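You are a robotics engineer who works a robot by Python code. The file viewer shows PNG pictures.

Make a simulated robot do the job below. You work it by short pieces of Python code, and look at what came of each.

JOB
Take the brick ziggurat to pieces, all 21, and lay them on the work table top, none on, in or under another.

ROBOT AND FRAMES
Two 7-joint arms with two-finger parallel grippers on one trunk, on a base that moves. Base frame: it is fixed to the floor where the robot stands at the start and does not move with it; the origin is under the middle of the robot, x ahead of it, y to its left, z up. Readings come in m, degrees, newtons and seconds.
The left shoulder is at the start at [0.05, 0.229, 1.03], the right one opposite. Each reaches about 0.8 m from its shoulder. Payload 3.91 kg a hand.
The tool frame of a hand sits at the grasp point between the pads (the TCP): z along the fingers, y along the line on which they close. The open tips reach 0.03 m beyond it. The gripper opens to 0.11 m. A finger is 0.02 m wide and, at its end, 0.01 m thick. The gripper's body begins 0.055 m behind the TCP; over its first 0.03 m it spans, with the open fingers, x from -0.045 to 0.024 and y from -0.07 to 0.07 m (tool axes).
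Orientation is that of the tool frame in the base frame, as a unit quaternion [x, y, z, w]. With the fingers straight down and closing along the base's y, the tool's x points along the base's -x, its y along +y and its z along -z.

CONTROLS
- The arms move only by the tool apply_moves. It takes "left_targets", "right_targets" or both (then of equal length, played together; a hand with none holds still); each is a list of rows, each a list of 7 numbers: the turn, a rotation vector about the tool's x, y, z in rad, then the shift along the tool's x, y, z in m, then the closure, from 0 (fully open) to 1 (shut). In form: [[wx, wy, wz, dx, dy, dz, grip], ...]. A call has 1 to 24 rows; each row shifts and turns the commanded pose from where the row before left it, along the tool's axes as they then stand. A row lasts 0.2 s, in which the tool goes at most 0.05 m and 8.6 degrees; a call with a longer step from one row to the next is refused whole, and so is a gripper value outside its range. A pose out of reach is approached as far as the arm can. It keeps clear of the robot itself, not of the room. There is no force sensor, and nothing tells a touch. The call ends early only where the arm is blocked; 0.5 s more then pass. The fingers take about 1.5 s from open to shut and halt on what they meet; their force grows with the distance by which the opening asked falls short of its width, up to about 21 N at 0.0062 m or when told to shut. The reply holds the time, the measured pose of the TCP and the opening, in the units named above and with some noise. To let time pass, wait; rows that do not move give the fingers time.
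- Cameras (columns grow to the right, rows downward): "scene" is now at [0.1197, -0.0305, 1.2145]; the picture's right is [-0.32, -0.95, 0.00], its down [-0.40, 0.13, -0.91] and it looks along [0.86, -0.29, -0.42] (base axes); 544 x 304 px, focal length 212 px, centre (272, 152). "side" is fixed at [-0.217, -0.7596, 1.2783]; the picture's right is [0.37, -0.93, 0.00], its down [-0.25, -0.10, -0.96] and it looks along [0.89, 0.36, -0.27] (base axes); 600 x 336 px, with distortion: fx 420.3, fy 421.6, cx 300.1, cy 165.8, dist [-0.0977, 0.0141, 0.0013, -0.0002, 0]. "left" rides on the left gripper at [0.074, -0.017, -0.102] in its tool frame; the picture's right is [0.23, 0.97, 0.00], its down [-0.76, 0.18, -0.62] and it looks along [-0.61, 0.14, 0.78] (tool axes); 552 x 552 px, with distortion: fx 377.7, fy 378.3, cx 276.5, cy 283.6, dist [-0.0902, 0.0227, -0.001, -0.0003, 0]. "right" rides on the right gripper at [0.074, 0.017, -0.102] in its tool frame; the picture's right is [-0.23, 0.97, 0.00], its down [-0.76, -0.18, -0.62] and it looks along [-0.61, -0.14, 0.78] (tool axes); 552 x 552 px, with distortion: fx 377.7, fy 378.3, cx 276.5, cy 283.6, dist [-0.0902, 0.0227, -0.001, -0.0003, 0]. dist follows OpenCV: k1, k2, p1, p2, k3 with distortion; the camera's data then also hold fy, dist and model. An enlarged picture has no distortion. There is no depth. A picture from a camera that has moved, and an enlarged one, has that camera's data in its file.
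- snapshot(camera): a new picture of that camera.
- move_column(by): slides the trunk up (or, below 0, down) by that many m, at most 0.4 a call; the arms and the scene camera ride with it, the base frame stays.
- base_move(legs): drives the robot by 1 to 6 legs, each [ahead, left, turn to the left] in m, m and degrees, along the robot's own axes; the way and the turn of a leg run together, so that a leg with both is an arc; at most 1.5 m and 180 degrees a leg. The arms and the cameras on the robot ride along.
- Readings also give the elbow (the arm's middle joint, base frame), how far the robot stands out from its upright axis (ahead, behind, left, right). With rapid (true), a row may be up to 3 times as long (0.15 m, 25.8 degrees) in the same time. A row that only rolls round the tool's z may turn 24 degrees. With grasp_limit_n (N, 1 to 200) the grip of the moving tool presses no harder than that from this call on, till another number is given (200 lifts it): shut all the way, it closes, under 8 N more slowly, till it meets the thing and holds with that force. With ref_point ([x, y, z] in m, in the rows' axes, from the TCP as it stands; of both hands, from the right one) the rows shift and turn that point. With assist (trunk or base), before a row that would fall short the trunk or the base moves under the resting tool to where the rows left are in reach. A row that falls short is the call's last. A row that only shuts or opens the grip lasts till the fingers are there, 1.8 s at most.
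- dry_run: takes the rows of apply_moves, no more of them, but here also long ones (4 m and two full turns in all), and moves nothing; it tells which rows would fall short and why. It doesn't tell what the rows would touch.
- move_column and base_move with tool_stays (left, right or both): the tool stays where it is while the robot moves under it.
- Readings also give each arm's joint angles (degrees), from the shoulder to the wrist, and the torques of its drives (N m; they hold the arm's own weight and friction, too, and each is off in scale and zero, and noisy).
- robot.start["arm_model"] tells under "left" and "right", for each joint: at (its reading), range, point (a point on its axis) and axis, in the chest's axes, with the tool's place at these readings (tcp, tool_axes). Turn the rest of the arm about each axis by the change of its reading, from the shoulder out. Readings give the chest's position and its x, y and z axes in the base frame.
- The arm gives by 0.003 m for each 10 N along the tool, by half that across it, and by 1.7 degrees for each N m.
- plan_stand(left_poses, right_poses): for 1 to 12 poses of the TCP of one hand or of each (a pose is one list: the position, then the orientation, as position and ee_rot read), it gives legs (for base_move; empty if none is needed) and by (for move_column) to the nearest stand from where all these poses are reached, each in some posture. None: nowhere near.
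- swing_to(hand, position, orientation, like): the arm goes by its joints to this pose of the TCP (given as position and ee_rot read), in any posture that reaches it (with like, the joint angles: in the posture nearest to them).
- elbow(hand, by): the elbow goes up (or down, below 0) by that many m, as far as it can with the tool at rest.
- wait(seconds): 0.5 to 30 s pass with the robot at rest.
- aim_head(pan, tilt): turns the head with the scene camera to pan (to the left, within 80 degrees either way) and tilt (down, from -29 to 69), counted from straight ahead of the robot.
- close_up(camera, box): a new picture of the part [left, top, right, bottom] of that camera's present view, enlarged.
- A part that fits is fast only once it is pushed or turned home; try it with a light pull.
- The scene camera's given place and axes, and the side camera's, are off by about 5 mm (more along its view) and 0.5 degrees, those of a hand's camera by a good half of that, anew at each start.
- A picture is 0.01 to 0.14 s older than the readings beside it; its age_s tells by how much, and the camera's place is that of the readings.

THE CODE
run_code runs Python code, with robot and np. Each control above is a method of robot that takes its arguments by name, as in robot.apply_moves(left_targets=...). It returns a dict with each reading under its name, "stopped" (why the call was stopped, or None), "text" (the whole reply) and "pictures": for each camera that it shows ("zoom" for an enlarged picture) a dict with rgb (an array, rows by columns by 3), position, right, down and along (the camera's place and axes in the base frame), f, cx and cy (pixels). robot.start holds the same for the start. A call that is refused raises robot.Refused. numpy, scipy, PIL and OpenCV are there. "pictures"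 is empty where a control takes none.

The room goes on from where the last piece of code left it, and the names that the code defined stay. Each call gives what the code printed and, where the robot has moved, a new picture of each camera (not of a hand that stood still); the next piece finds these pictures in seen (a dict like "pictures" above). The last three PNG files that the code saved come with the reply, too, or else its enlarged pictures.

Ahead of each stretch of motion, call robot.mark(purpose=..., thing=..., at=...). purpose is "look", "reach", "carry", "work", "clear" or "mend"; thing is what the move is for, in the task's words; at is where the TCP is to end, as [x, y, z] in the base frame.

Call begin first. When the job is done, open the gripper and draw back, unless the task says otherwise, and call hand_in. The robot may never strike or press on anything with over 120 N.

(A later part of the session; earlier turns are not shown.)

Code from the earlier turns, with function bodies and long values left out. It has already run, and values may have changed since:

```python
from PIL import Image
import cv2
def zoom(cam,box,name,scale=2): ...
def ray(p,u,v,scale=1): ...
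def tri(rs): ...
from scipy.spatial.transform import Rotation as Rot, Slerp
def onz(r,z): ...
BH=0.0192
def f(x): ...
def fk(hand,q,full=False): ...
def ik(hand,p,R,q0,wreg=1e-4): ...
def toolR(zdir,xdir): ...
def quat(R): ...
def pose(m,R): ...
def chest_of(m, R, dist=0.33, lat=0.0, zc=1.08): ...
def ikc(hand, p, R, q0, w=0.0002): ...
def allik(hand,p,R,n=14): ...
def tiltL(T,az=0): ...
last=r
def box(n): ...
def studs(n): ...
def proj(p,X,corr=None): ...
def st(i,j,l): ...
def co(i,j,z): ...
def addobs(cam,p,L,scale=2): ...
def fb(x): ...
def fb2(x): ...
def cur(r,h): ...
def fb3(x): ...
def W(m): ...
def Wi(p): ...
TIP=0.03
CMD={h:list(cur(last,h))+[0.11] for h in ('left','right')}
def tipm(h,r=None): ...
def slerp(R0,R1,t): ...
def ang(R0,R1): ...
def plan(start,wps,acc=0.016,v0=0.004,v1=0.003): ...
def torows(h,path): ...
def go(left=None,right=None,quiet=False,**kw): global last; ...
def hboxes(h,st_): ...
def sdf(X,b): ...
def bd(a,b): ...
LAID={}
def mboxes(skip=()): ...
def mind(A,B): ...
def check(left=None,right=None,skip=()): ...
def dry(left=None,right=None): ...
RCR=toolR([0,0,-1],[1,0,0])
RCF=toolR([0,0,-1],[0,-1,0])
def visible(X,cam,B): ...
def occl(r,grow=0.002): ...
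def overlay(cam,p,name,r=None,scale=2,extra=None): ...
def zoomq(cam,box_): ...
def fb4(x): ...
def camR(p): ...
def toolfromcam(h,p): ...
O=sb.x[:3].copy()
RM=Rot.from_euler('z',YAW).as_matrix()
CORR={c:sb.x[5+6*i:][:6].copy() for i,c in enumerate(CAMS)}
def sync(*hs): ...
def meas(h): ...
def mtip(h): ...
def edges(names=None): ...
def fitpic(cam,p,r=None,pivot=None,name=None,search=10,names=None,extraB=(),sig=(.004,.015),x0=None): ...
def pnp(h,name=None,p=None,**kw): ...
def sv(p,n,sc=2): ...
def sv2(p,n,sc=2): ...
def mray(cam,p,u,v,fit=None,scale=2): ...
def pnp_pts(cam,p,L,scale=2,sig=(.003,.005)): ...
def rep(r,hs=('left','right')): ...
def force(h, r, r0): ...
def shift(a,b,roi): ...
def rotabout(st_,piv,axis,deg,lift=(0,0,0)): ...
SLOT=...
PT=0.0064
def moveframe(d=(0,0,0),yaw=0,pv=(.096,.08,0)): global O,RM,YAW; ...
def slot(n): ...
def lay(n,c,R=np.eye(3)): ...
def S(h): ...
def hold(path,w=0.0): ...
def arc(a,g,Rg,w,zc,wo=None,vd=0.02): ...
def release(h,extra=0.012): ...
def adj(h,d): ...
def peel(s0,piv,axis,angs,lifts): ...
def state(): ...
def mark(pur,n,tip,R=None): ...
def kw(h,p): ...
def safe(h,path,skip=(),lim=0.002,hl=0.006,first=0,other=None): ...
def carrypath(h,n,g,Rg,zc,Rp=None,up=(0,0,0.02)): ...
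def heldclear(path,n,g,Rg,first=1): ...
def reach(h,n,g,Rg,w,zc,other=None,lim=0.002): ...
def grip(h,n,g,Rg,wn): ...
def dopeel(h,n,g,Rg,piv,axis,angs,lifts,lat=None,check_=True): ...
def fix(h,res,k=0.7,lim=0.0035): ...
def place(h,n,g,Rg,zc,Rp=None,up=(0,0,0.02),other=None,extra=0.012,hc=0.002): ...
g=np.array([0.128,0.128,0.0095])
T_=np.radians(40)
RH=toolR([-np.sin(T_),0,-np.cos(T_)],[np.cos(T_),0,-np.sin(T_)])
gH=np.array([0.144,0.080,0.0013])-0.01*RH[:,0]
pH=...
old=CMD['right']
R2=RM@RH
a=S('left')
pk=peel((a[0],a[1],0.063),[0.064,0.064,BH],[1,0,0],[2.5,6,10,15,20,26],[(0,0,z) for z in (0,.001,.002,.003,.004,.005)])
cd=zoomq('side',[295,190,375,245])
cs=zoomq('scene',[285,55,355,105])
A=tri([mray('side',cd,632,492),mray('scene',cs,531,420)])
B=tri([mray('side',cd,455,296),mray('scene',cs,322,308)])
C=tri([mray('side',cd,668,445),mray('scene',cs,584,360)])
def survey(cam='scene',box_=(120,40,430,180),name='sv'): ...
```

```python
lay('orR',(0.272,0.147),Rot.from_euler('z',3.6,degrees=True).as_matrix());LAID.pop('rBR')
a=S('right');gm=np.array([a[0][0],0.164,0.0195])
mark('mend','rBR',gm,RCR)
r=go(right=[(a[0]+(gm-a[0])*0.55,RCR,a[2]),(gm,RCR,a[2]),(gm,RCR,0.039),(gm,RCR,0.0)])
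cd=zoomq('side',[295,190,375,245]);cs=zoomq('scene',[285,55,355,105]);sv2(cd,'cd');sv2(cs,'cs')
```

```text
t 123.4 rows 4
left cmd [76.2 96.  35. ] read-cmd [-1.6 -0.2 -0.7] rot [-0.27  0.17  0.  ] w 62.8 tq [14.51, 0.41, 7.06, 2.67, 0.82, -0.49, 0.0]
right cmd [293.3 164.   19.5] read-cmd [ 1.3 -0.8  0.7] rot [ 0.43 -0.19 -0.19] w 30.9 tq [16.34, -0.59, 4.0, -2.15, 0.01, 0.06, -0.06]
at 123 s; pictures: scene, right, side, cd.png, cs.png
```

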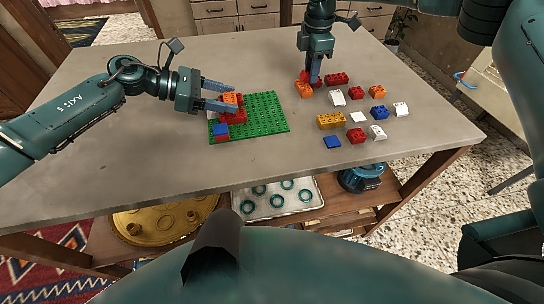

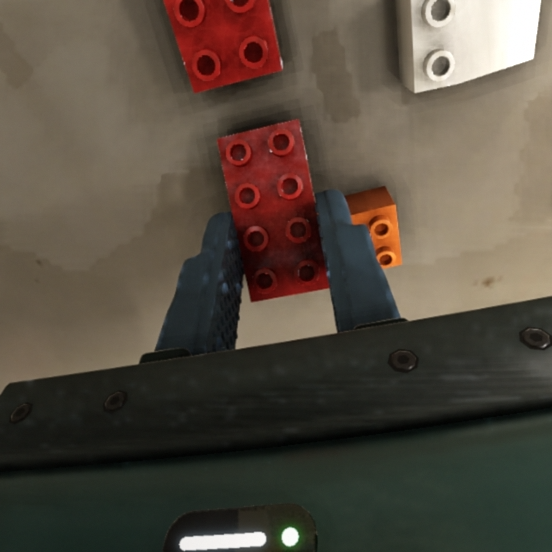

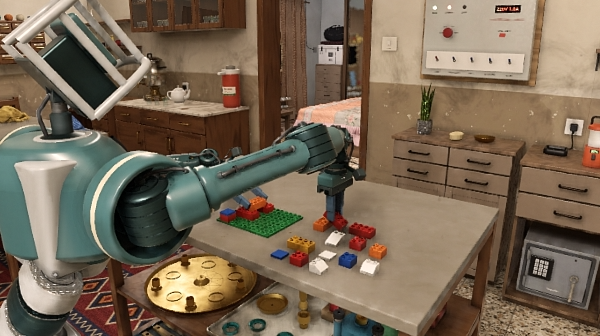

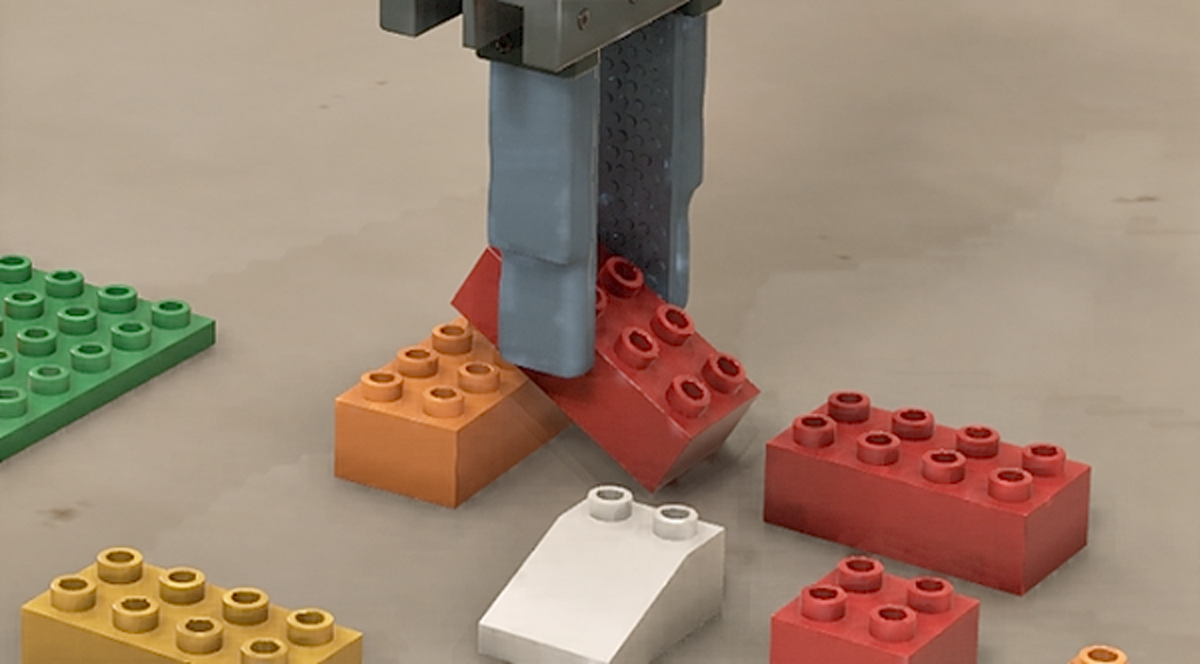

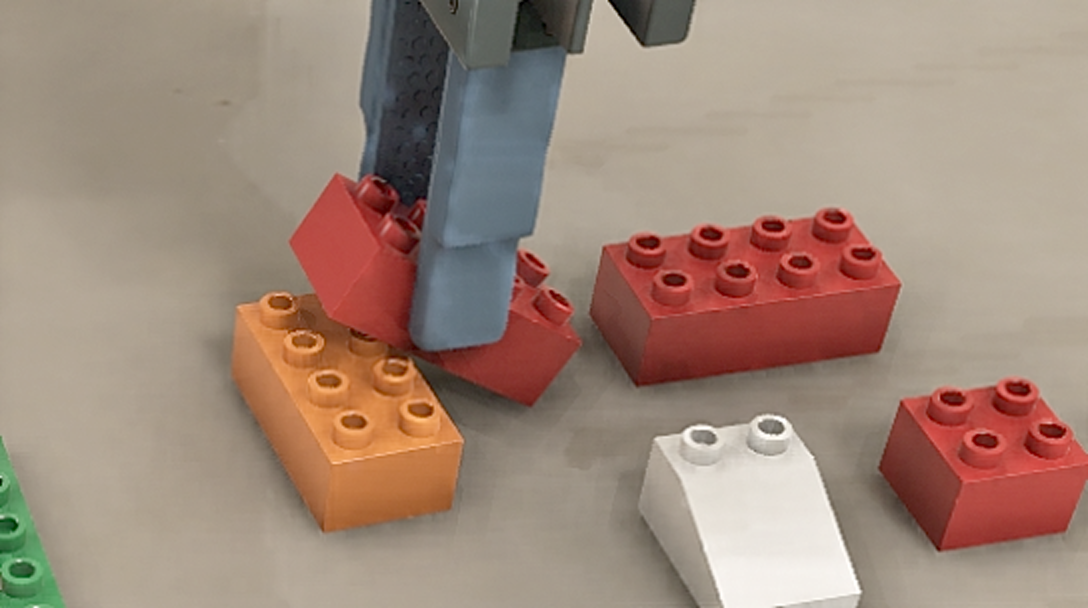

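```python
A=tri([mray('side',cd,654,491),mray('scene',cs,530,406)])[0];B=tri([mray('side',cd,450,302),mray('scene',cs,328,316)])[0]
tilt=np.arctan2(B[2]-A[2],A[0]-B[0]);print(A,B,np.degrees(tilt),np.linalg.norm(A-B))
Qb=Rot.from_euler('y',tilt).as_matrix();cb=(A+B)/2+[0,0.016,0]
lo,hi=box('rBR');seat=np.r_[(lo[:2]+hi[:2])/2,0]
g=seat+Qb.T@(gm+[0.0005,0,0]-cb);g[1]=seat[1];Rg=Qb.T@RCR;print(g-seat)
SLOT['rBR']=(.268,.066)
path,Q=carrypath('right','rBR',g,Rg,0.05,up=(0,0,0.03))
check(right=[(p,R,.031) for p,R,_ in path][1:]);heldclear(path,'rBR',g,Rg,first=2);dry(right=path)
```

```text
[ 0.3199501   0.14850565 -0.0059327 ] [0.26541417 0.1477304  0.02701408] 31.137421701805984 0.06372016487402168
[-0.0036779   0.          0.00824541]
rows 1 7 {'hands': (0.0871, 'cam', 'wrist', 6), 'left': (9,), 'right': (0.0039, 'tip', 'table', 6)}
held (0.0208, 'rBR', 'slF', 2)
every row is in reach
at 123 s; pictures: scene, side
```

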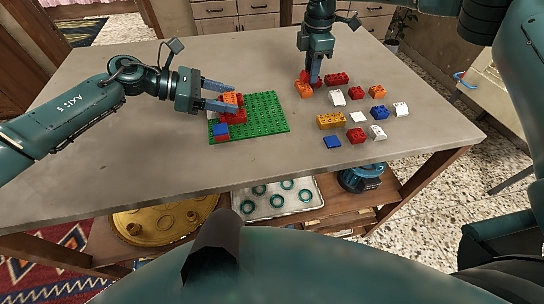

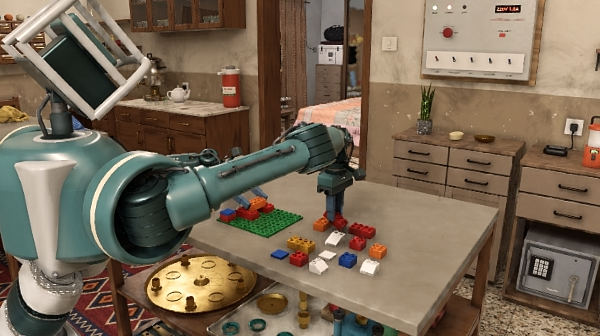

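```python
def place(h,n,g,Rg,zc,Rp=None,up=(0,0,0.02),other=None,extra=0.012,hc=0.002,pur='carry',hf=1):
    path,Q=carrypath(h,n,g,Rg,zc,Rp,up);w=last[h+'_width']
    safe(h,[(p,R,w) for p,R,_ in path],lim=0.0005,first=1,other=other);assert heldclear(path,n,g,Rg,first=hf)>hc
    mark(pur,n,path[-1][0],path[-1][1]);r=go(**{h:path},**(other or {}))
    assert r[h+'_width']>w-0.003,'piece lost'
    assert abs(tipm(h,r)[0][2]-tipm(h)[0][2])<0.0045,'height not reached'
    lay(n,slot(n),Q);a=release(h,extra);mark('clear',n,a[0],a[1]);go(**{h:[a]},quiet=True)
place('right','rBR',g,Rg,0.05,up=(0,0,0.03),pur='mend',hf=2)
survey(box_=(190,55,420,160));survey('side',(215,180,400,290),'sv2')
```

```text
rows 1 7 {'hands': (0.0871, 'cam', 'wrist', 6), 'left': (9,), 'right': (0.0039, 'tip', 'table', 6)}
held (0.0208, 'rBR', 'slF', 2)
t 125.4 rows 8
left cmd [76.2 96.  35. ] read-cmd [-1.7 -0.4 -0.6] rot [-0.27  0.17  0.  ] w 62.8 tq [13.83, 0.4, 7.24, 2.42, 0.92, -0.4, -0.02]
right cmd [266.9  66.1   2.6] read-cmd [ 0.5 -1.   0.1] rot [ 0.19 -0.18 -0.18] w 30.9 tq [13.28, 0.27, 3.46, -1.64, 0.03, -0.22, -0.02]
at 126 s; pictures: scene, right, side, sv.png, sv2.png
```

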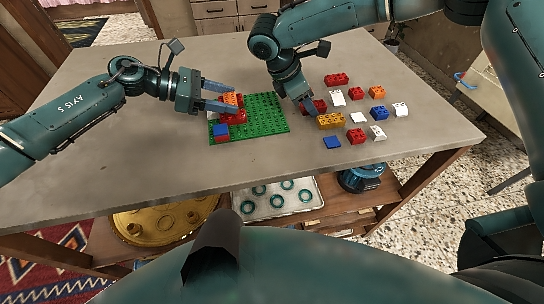

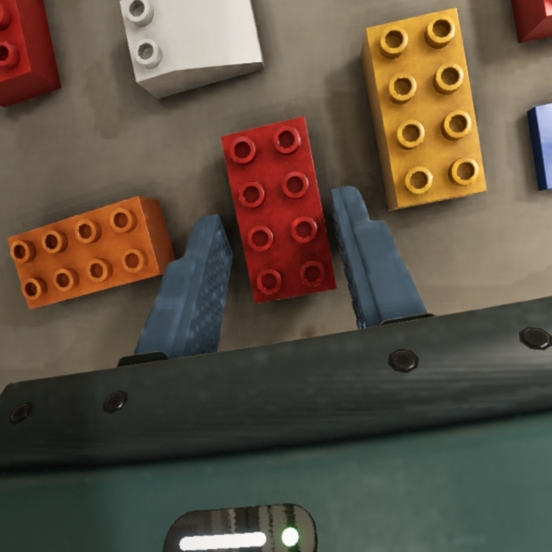

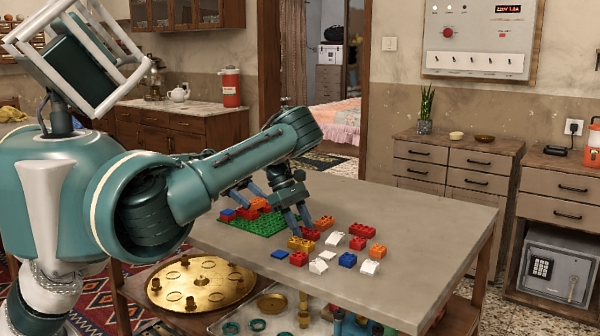

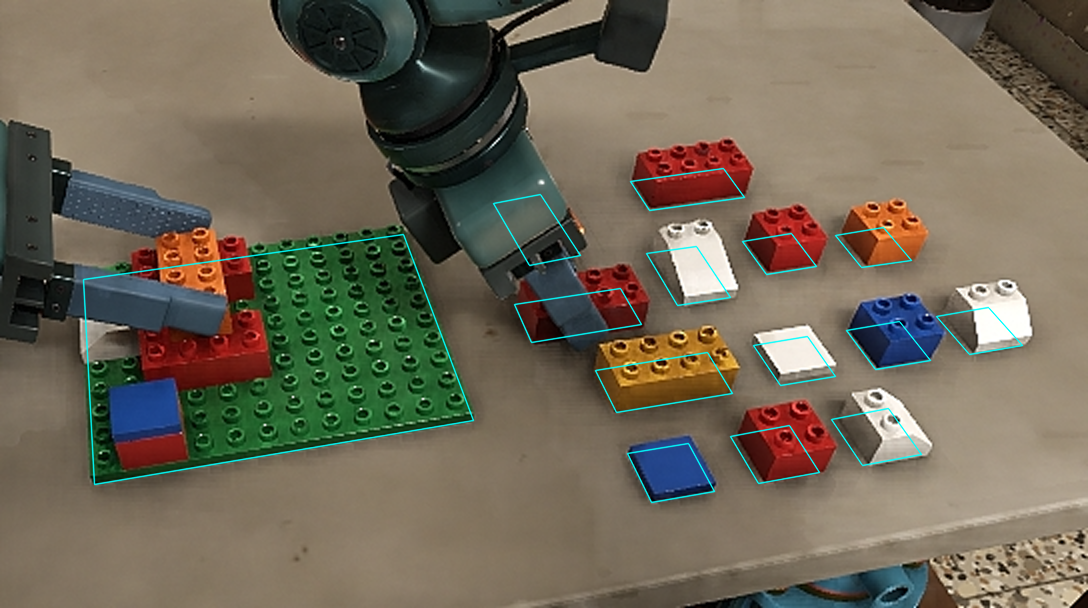

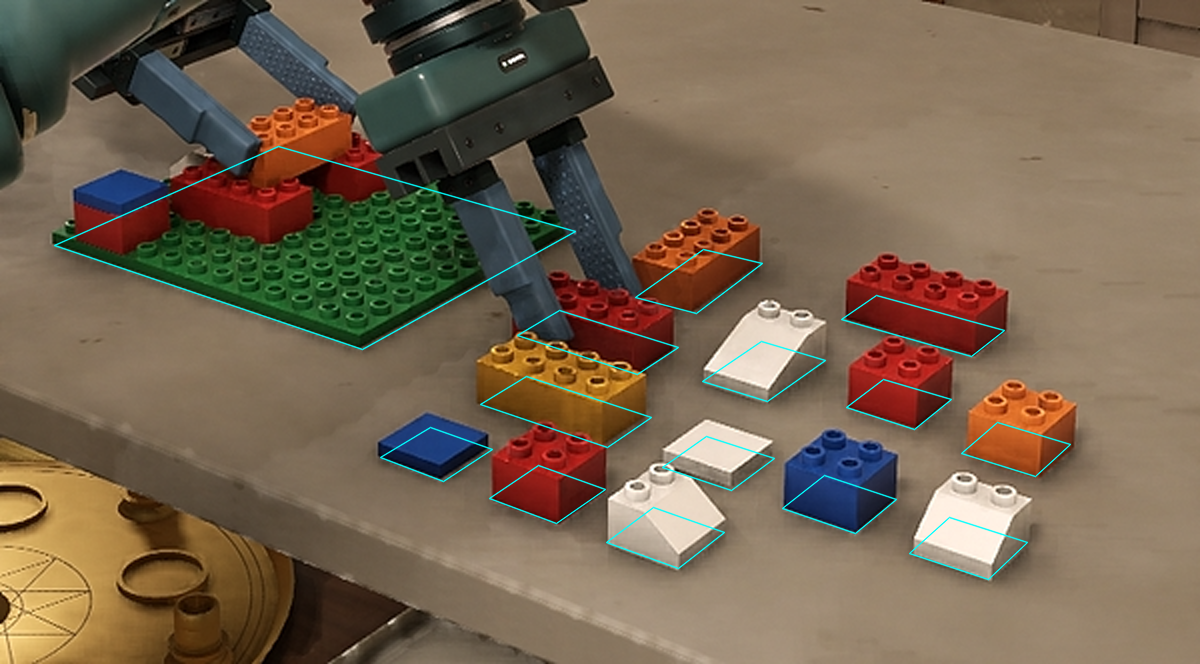

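```python
a=S('right')
pH=plan(a,[dict(p=a[0]+[-0.012,0,0.045],R=slerp(a[1],RH,0.15),w=a[2],b=0.03),dict(p=gH+[0.008,0,0.035],R=RH,w=0.070,b=0.02),dict(p=gH+[0,0,0.002],v=0.014),dict(p=gH+[0,0,-0.0045],v=0.004)],v1=0.002)
safe('right',pH[:-3]);print(mind([b for b in hboxes('right',pH[-1]) if b[0] not in('tip',)],list(LAID.values())))
robot.mark(purpose="reach",thing="green base plate of the ziggurat, to hold it down",at=[float(x) for x in W(pH[-1][0]-TIP*RH[:,2])])
r0=last;r=go(right=pH)
pnp('right','pr');pnp('left');sv2(zoomq('side',[225,175,305,230]),'cd');sv2(zoomq('left',[170,60,430,320]),'cl')
```

```text
rows 1 12 {'hands': (0.0535, 'tip', 'tip', 11), 'left': (9,), 'right': (0.0054, 'tip', 'rBR', 0)}
(0.0164, 'cam', 'rBR')
t 129.1 rows 15
left cmd [76.2 96.  35. ] read-cmd [-1.6 -0.3 -0.8] rot [-0.37  0.04  0.02] w 62.8 tq [14.34, -0.03, 7.18, 2.72, 0.92, -0.34, -0.01]
right cmd [136.3  80.    3.2] read-cmd [0.6 0.3 2.5] rot [ 0.2   0.02 -0.14] w 69.5 tq [10.92, 0.0, 3.71, -0.82, -0.33, 0.15, -0.16]
right pnp [136.8  80.1   7.3] -cmd [0.5 0.1 4.1] rot [ 0.33 -0.44 -0.26] (817, 1005, 0.69)
left pnp [76.1 96.1 35. ] -cmd [-0.1  0.   0. ] rot [-0.71  0.11  0.07] (686, 930, 0.79)
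at 129 s; pictures: scene, right, side, pr.png, cd.png, cl.png
```

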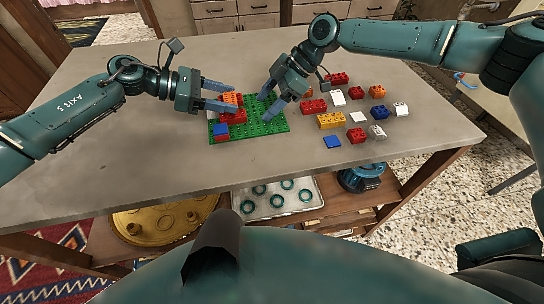

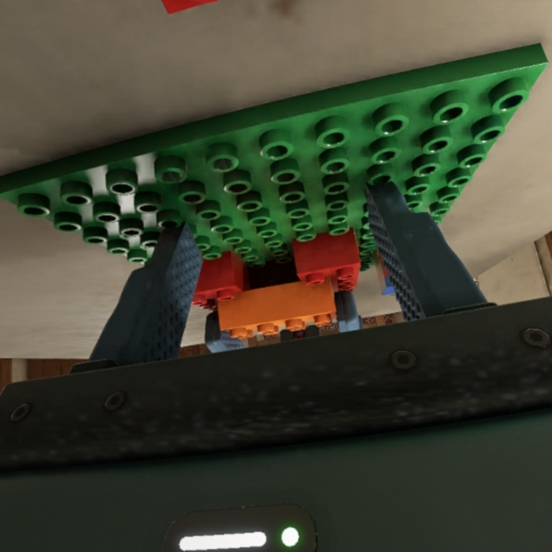

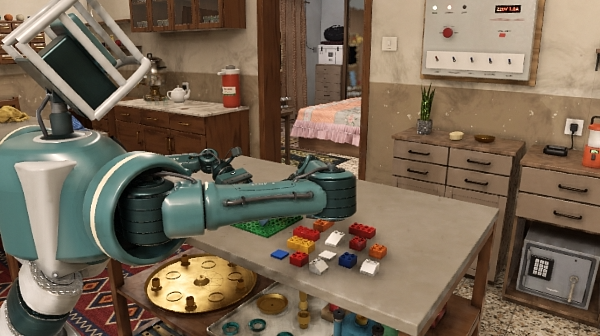

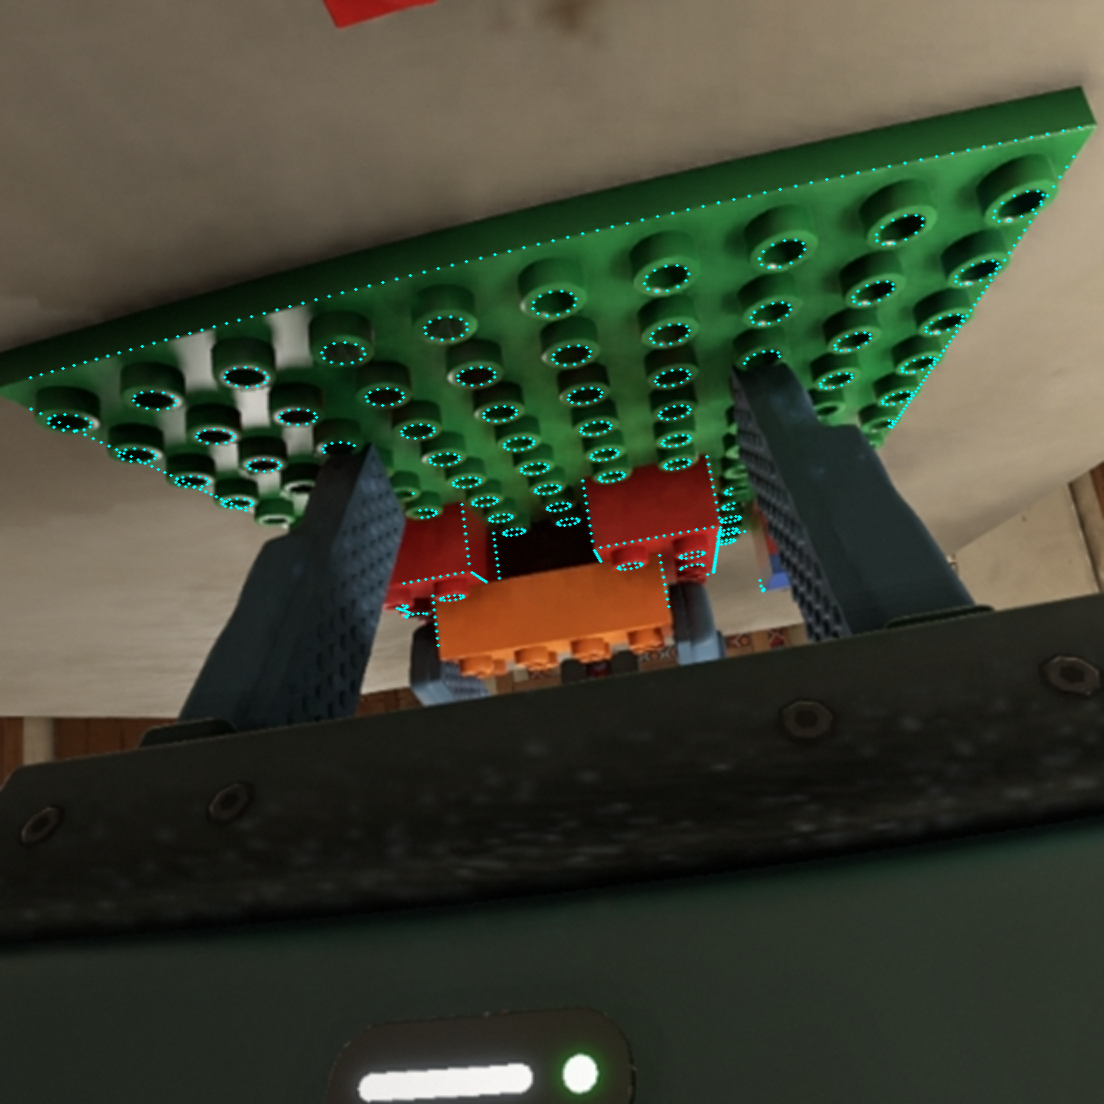

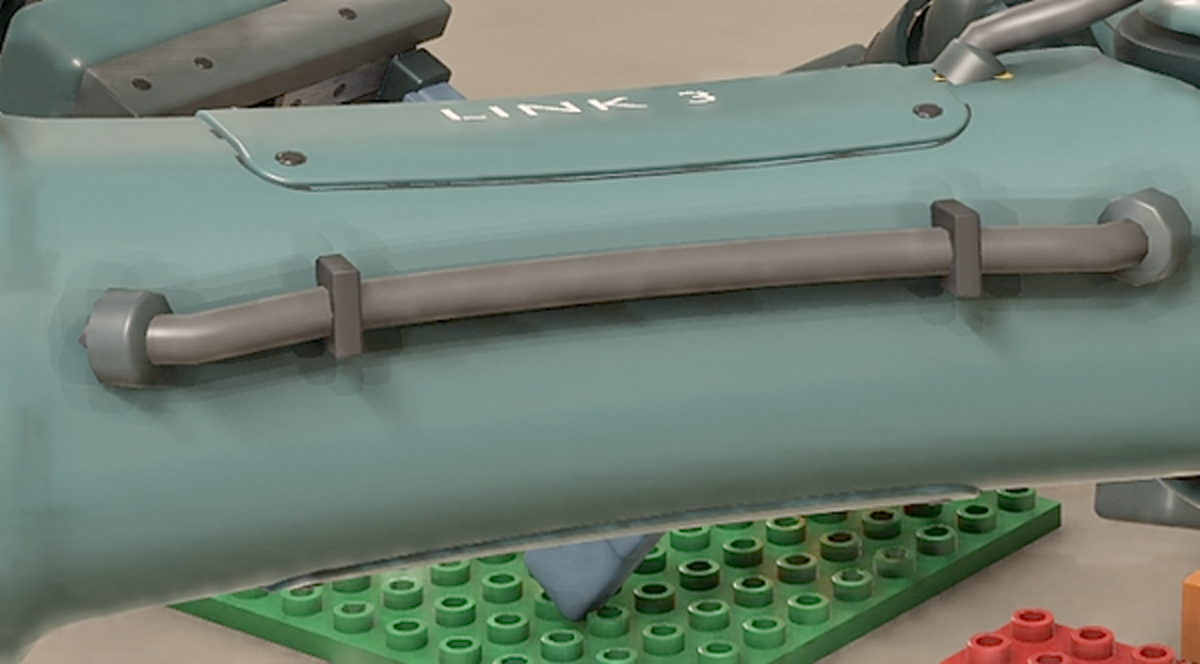

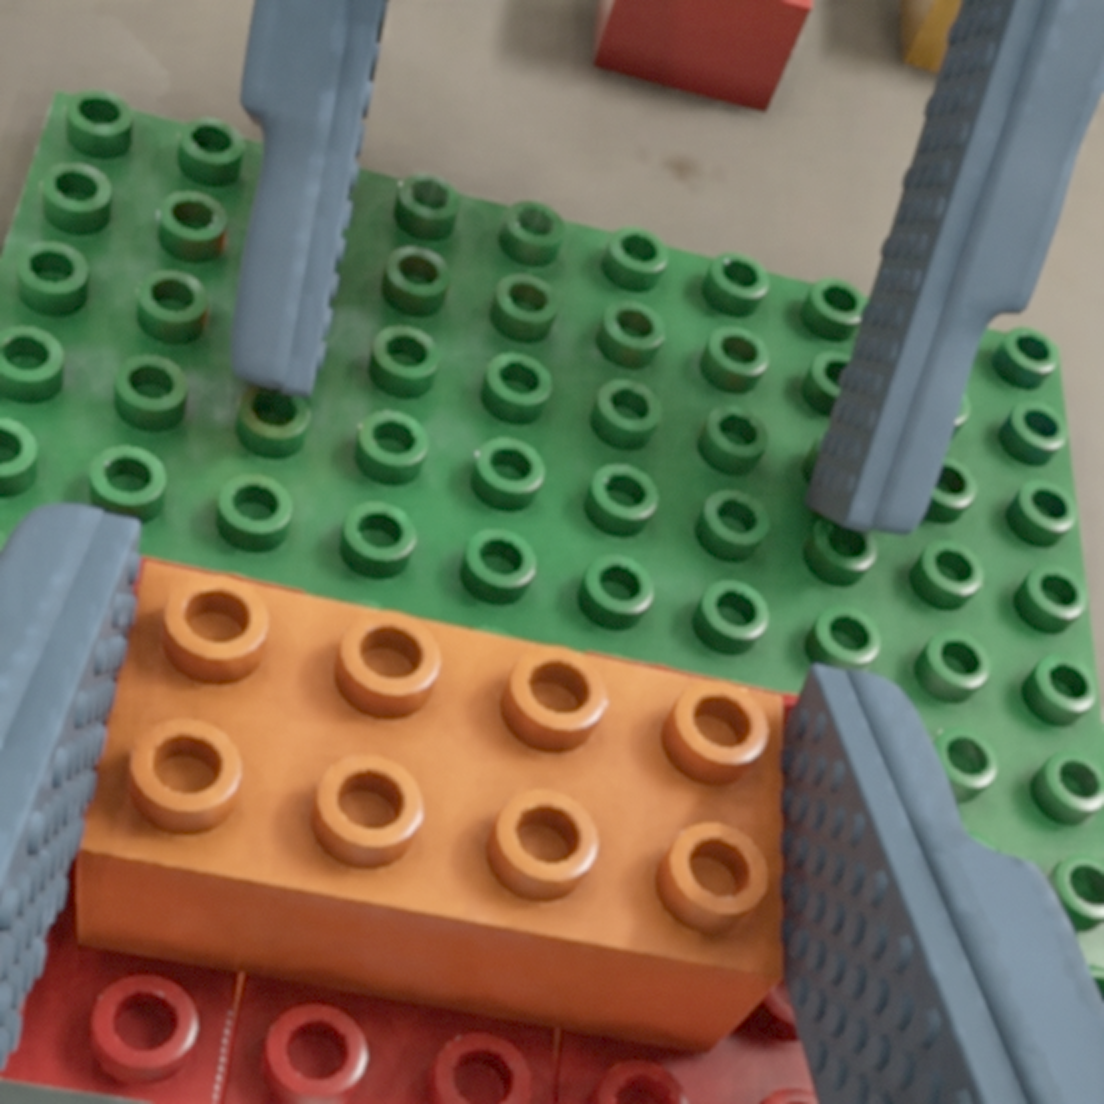

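```python
g,Rg=tipm('left');g=g.copy()
dopeel('left','orL',g,Rg,[0.064,0.064,BH],[1,0,0],[2.5,6,10,15,21,27],[0,.001,.002,.003,.004,.005]);pnp('right')
sv2(zoomq('scene',[180,65,300,150]),'cs');sv2(zoomq('right',[160,200,400,360]),'cr')
```

```text
rows 6 1 {'hands': (0.0579, 'tip', 'tip', 5), 'left': (0.0019, 'tip', 'rFL_studs', 0), 'right': (9,)}
t 130.9 rows 6
left cmd [76.2 85.4 52.8] read-cmd [-0.9 -0.4 -0.1] rot [0.09 0.28 0.23] w 62.8 tq [11.63, 0.7, 7.14, 2.35, 0.55, -0.53, 0.06]
right cmd [136.3  80.    3.2] read-cmd [1.  0.3 2.3] rot [0.02 0.07 0.1 ] w 69.6 tq [12.08, 0.3, 3.78, -0.02, -0.21, 0.18, -0.11]
F [ 1.3 -2.2  2.6] [-0.7  0.1 -2.7]
left pnp [76.7 84.6 54.5] -cmd [ 0.5 -0.8  1.7] rot [-0.16  0.71  0.37] (526, 995, 0.59)
right pnp [136.5  80.    7.2] -cmd [ 0.2 -0.   3.9] rot [ 0.2  -0.08 -0.13] (967, 1302, 0.68)
at 131 s; pictures: scene, left, side, cs.png, cr.png
```

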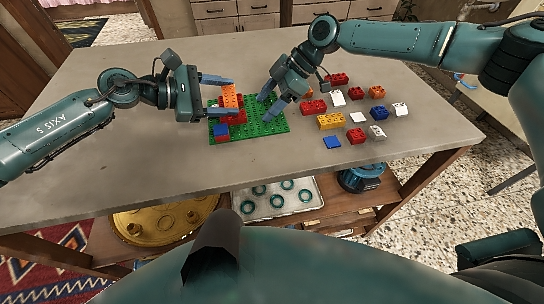

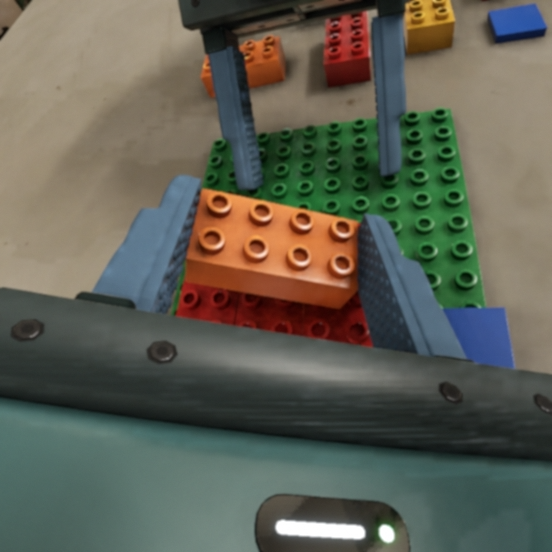

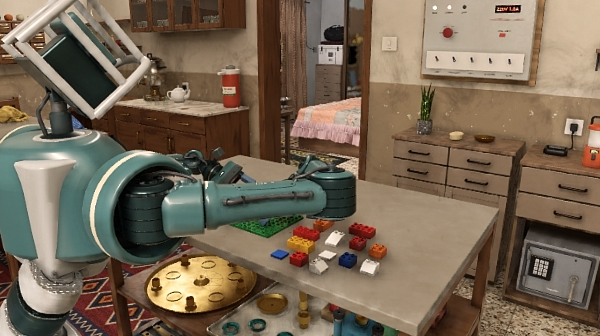

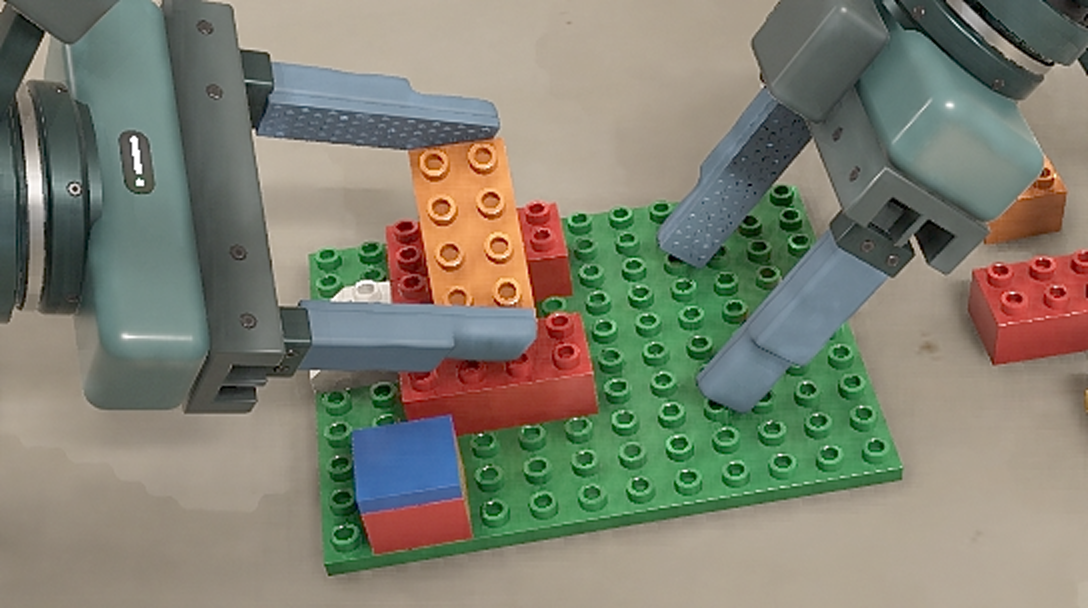

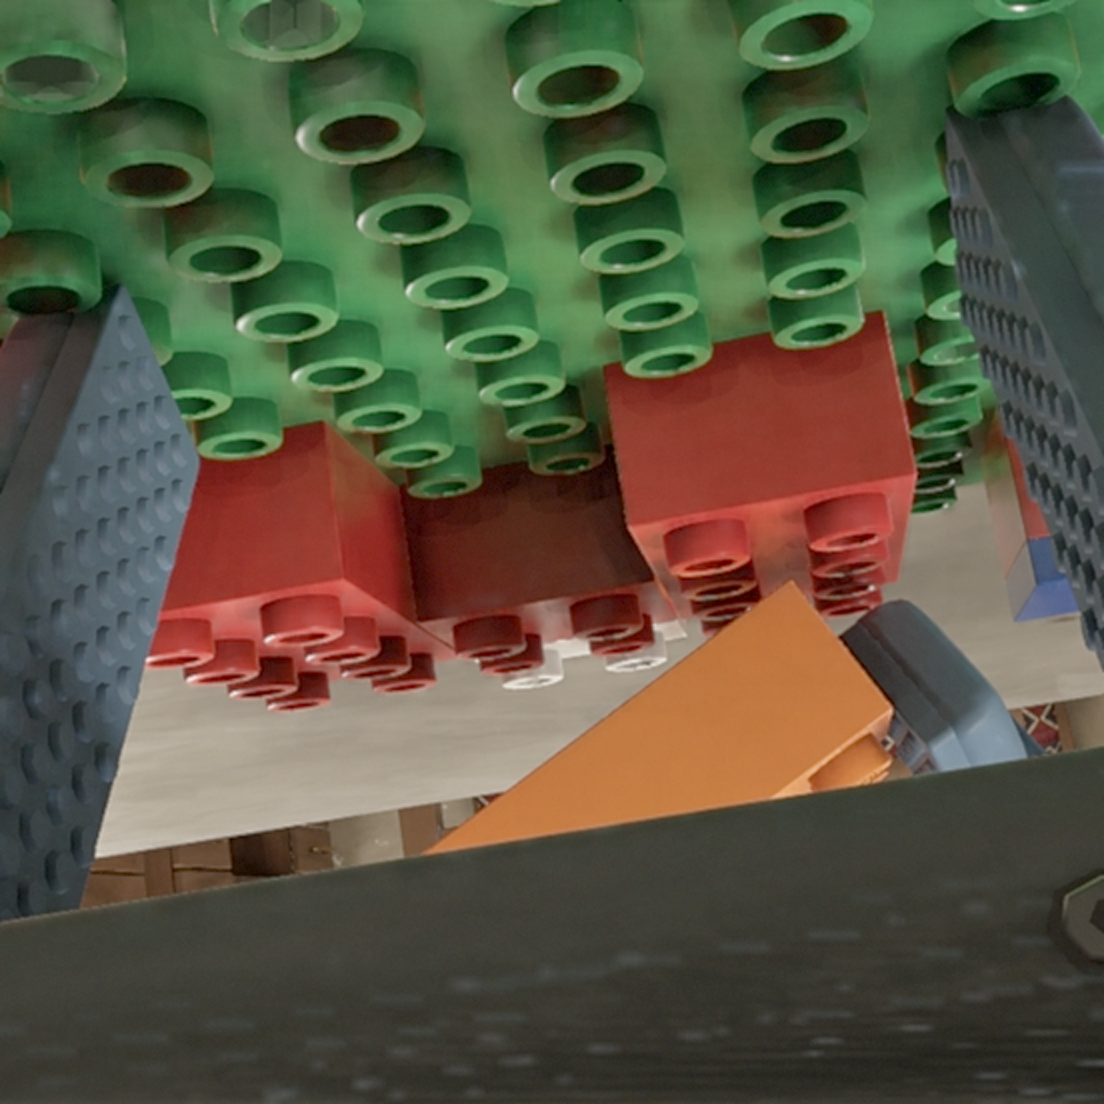

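```python
print(last['left_elbow'],last['left_joint angles'])
def armpath(h,path):
    q=np.array(last[h+'_joint angles'],float);A=np.array(last['chest axes']).T;c=np.array(last['chest position']);out=[]
    for tp,R,w in path:
        R2=RM@R;p=W(tp)-TIP*R2[:,2];q,e,a=ik(h,A.T@(p-c),A.T@R2,q);P_,_,pts_,_=fk(h,q,True)
        out.append((q.round(0),Wi(c+A@pts_[3]).round(3),Wi(c+A@pts_[5]).round(3),round(e,4)))
    return out
path,Q=carrypath('left','orL',g,Rg,0.06,up=(-0.004,0,0.018))
for o in armpath('left',path)[::3]+armpath('left',path)[-1:]: print(o)
check(left=[(p,R,.063) for p,R,_ in path]);heldclear(path,'orL',g,Rg);dry(left=path)
```

```text
[0.6476, 0.2483, 0.9306] [65.4, 38.3, -71.4, 93.5, -66.0, 36.5, -76.8]
(array([ 66.,  38., -71.,  93., -64.,  39., -76.]), array([-0.345, -0.157,  0.128]), array([-0.125,  0.047,  0.147]), np.float64(0.0))
(array([ 67.,  45., -67.,  83., -49.,  59., -74.]), array([-0.376, -0.179,  0.139]), array([-0.223,  0.079,  0.154]), np.float64(0.0))
(array([ 62.,  45., -67.,  76., -46.,  64., -80.]), array([-0.375, -0.185,  0.122]), array([-0.249,  0.088,  0.103]), np.float64(0.0))
(array([ 62.,  45., -67.,  76., -46.,  64., -80.]), array([-0.375, -0.185,  0.122]), array([-0.249,  0.088,  0.103]), np.float64(0.0))
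rows 7 1 {'hands': (0.0649, 'tip', 'tip', 0), 'left': (0.0075, 'tip', 'table', 6), 'right': (9,)}
held (0.0199, 'orL', 'rFL_studs', 1)
every row is in reach
at 131 s; pictures: scene, side
```

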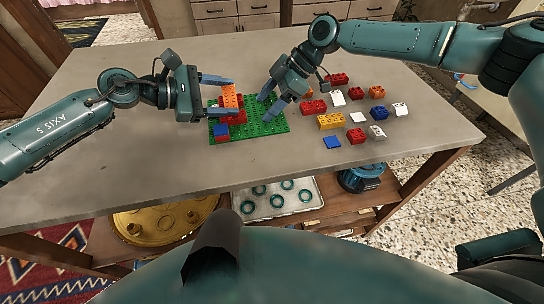

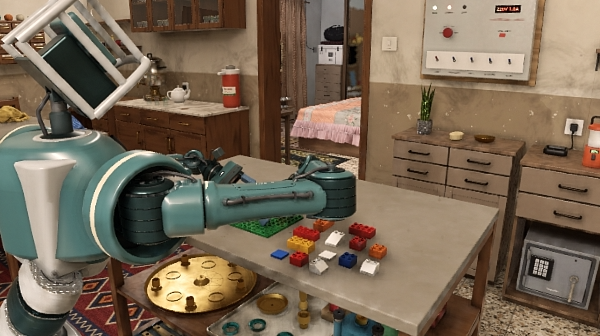

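```python
place('left','orL',g,Rg,0.06,up=(-0.004,0,0.018))
g=np.array([0.018,0.096,0.0095]);a=S('left')
path=plan(a,[dict(p=a[0]+[-0.004,0,0.04],R=slerp(a[1],RCR,0.25),w=a[2],b=0.02),dict(p=g+[-0.002,0,0.042],R=RCR,w=0.046,b=0.02),dict(p=g,v=0.02)],v1=0.002)
safe('left',path);dry(left=path);mark('reach','slL',g,RCR);go(left=path);res=pnp('left','pl')
survey(box_=(130,55,420,170))
```

```text
rows 6 1 {'hands': (0.0967, 'tip', 'body', 0), 'left': (0.0075, 'tip', 'table', 5), 'right': (9,)}
held (0.0199, 'orL', 'rFL_studs', 1)
t 132.6 rows 7
left cmd [-50.   87.5  10.2] read-cmd [-0.6 -0.5  2.2] rot [-0.04  0.31  0.07] w 62.8 tq [13.11, 2.28, 6.15, 2.31, 0.67, -0.22, 0.05]
right cmd [136.3  80.    3.2] read-cmd [1.1 0.4 2.3] rot [ 0.14 -0.07 -0.11] w 69.5 tq [11.51, -0.32, 4.0, -0.45, -0.17, 0.14, -0.15]
rows 12 1 {'hands': (0.0548, 'cam', 'body', 11), 'left': (0.004, 'tip', 'rBL', 11), 'right': (9,)}
every row is in reach
t 136.0 rows 12
left cmd [18.  96.   9.5] read-cmd [ 0.9 -1.  -0.6] rot [0.07 0.09 0.38] w 46.4 tq [14.52, 0.73, 5.83, 0.44, -0.05, -0.14, 0.17]
right cmd [136.3  80.    3.2] read-cmd [1.  0.3 2.3] rot [ 0.05  0.   -0.08] w 69.5 tq [11.31, -0.56, 3.77, -0.6, -0.15, 0.18, -0.14]
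left pnp [17.8 94.8 10.1] -cmd [-0.2 -1.2  0.6] rot [-0.2   0.6   0.56] (757, 914, 0.75)
at 136 s; pictures: scene, left, side, pl.png, sv.png
```

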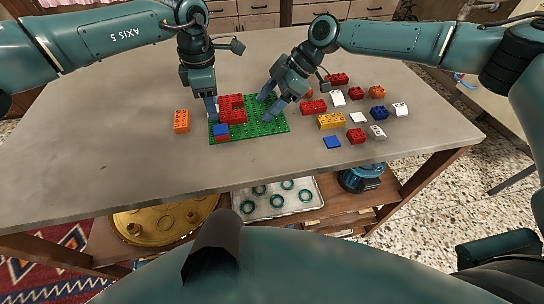

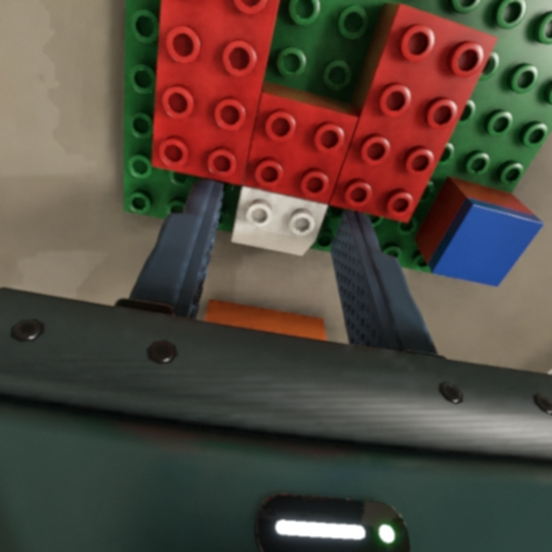

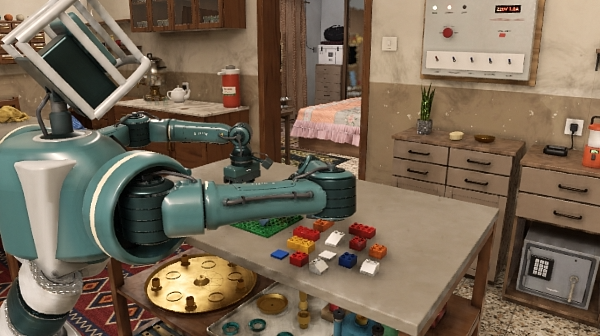

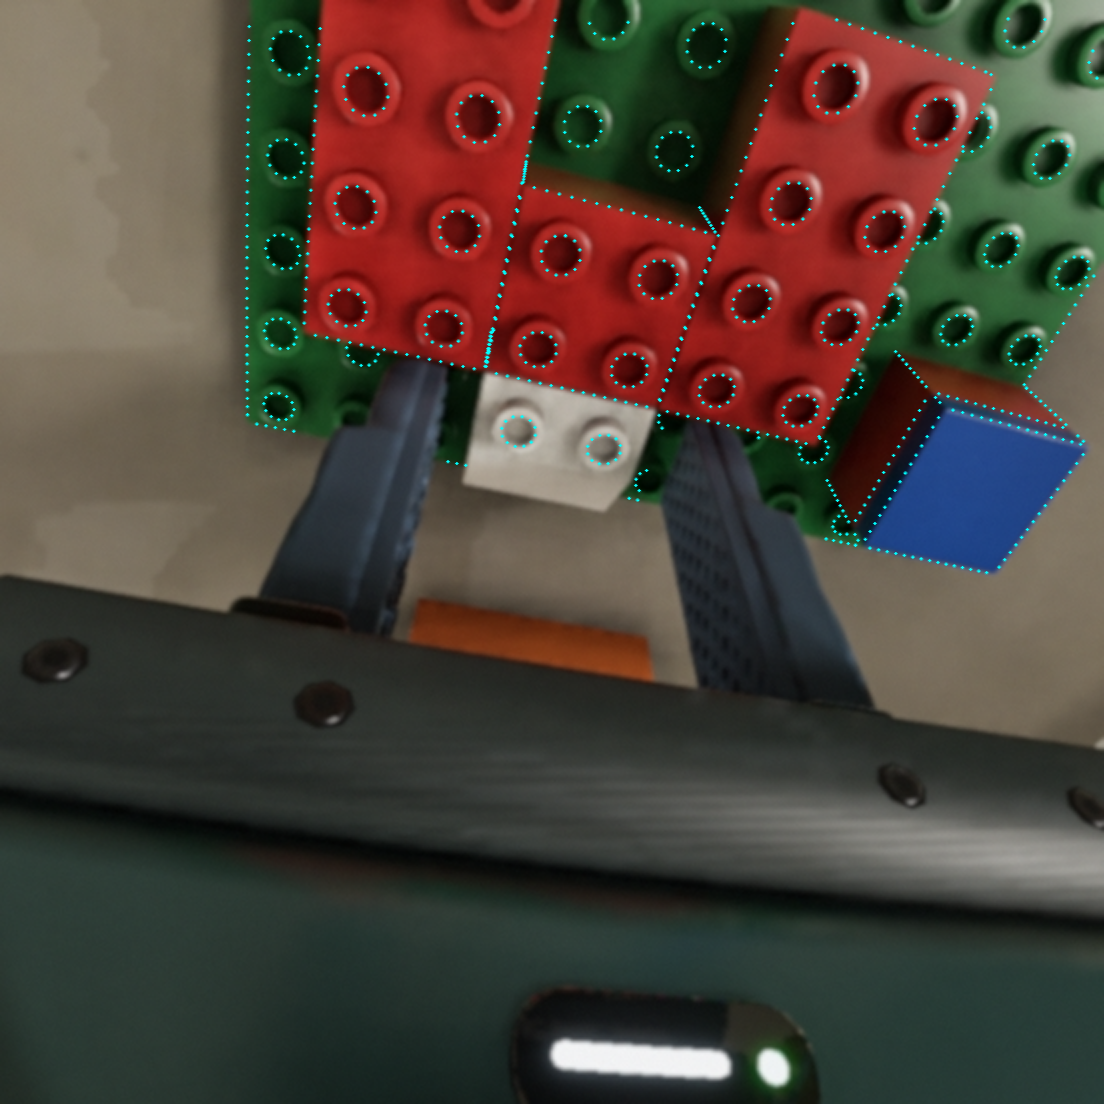

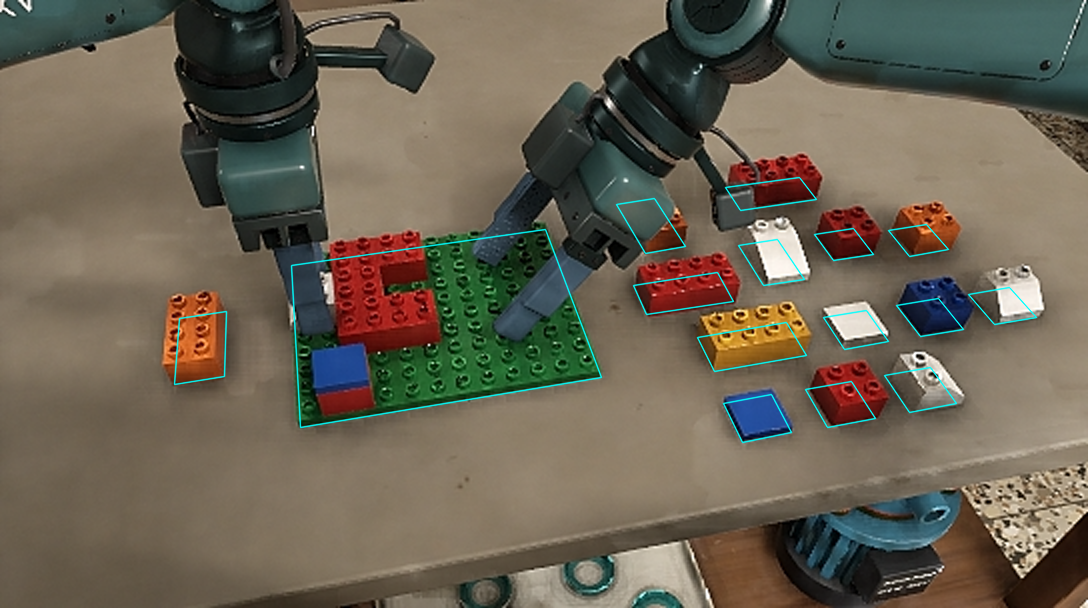

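```python
fix('left',res)
grip('left','slL',g,RCR,0.032)
dopeel('left','slL',g,RCR,[0.016,0.080,0],[1,0,0],[3,9,16,23,29],[0,.001,.002,.003,.005]);pnp('right')
sv2(zoomq('scene',[180,65,300,150]),'cs');sv2(zoomq('right',[160,200,400,360]),'cr')
```

```text
grip 30.6
rows 5 1 {'hands': (0.0527, 'cam', 'body', 4), 'left': (0.0037, 'tip', 'plate_studs', 3), 'right': (9,)}
t 138.7 rows 5
left cmd [18.  89.4 21.1] read-cmd [ 0.4 -0.9 -1.9] rot [-0.6   0.37  0.3 ] w 30.6 tq [12.96, 0.03, 6.36, -0.09, -0.57, 0.03, 0.16]
right cmd [136.3  80.    3.2] read-cmd [0.3 0.2 2.3] rot [ 0.08 -0.02  0.  ] w 69.5 tq [11.85, 0.82, 3.74, -0.33, -0.35, 0.11, -0.07]
F [ 1.3 -0.7  0.6] [ 1.6  1.2 -3. ]
left pnp [18.1 88.8 19.2] -cmd [ 0.1 -0.6 -1.8] rot [-0.53  0.98  0.39] (655, 855, 0.73)
right pnp [136.7  80.    7.2] -cmd [0.4 0.  4. ] rot [ 0.17 -0.07 -0.17] (1005, 1311, 0.69)
at 139 s; pictures: scene, left, side, cs.png, cr.png
```

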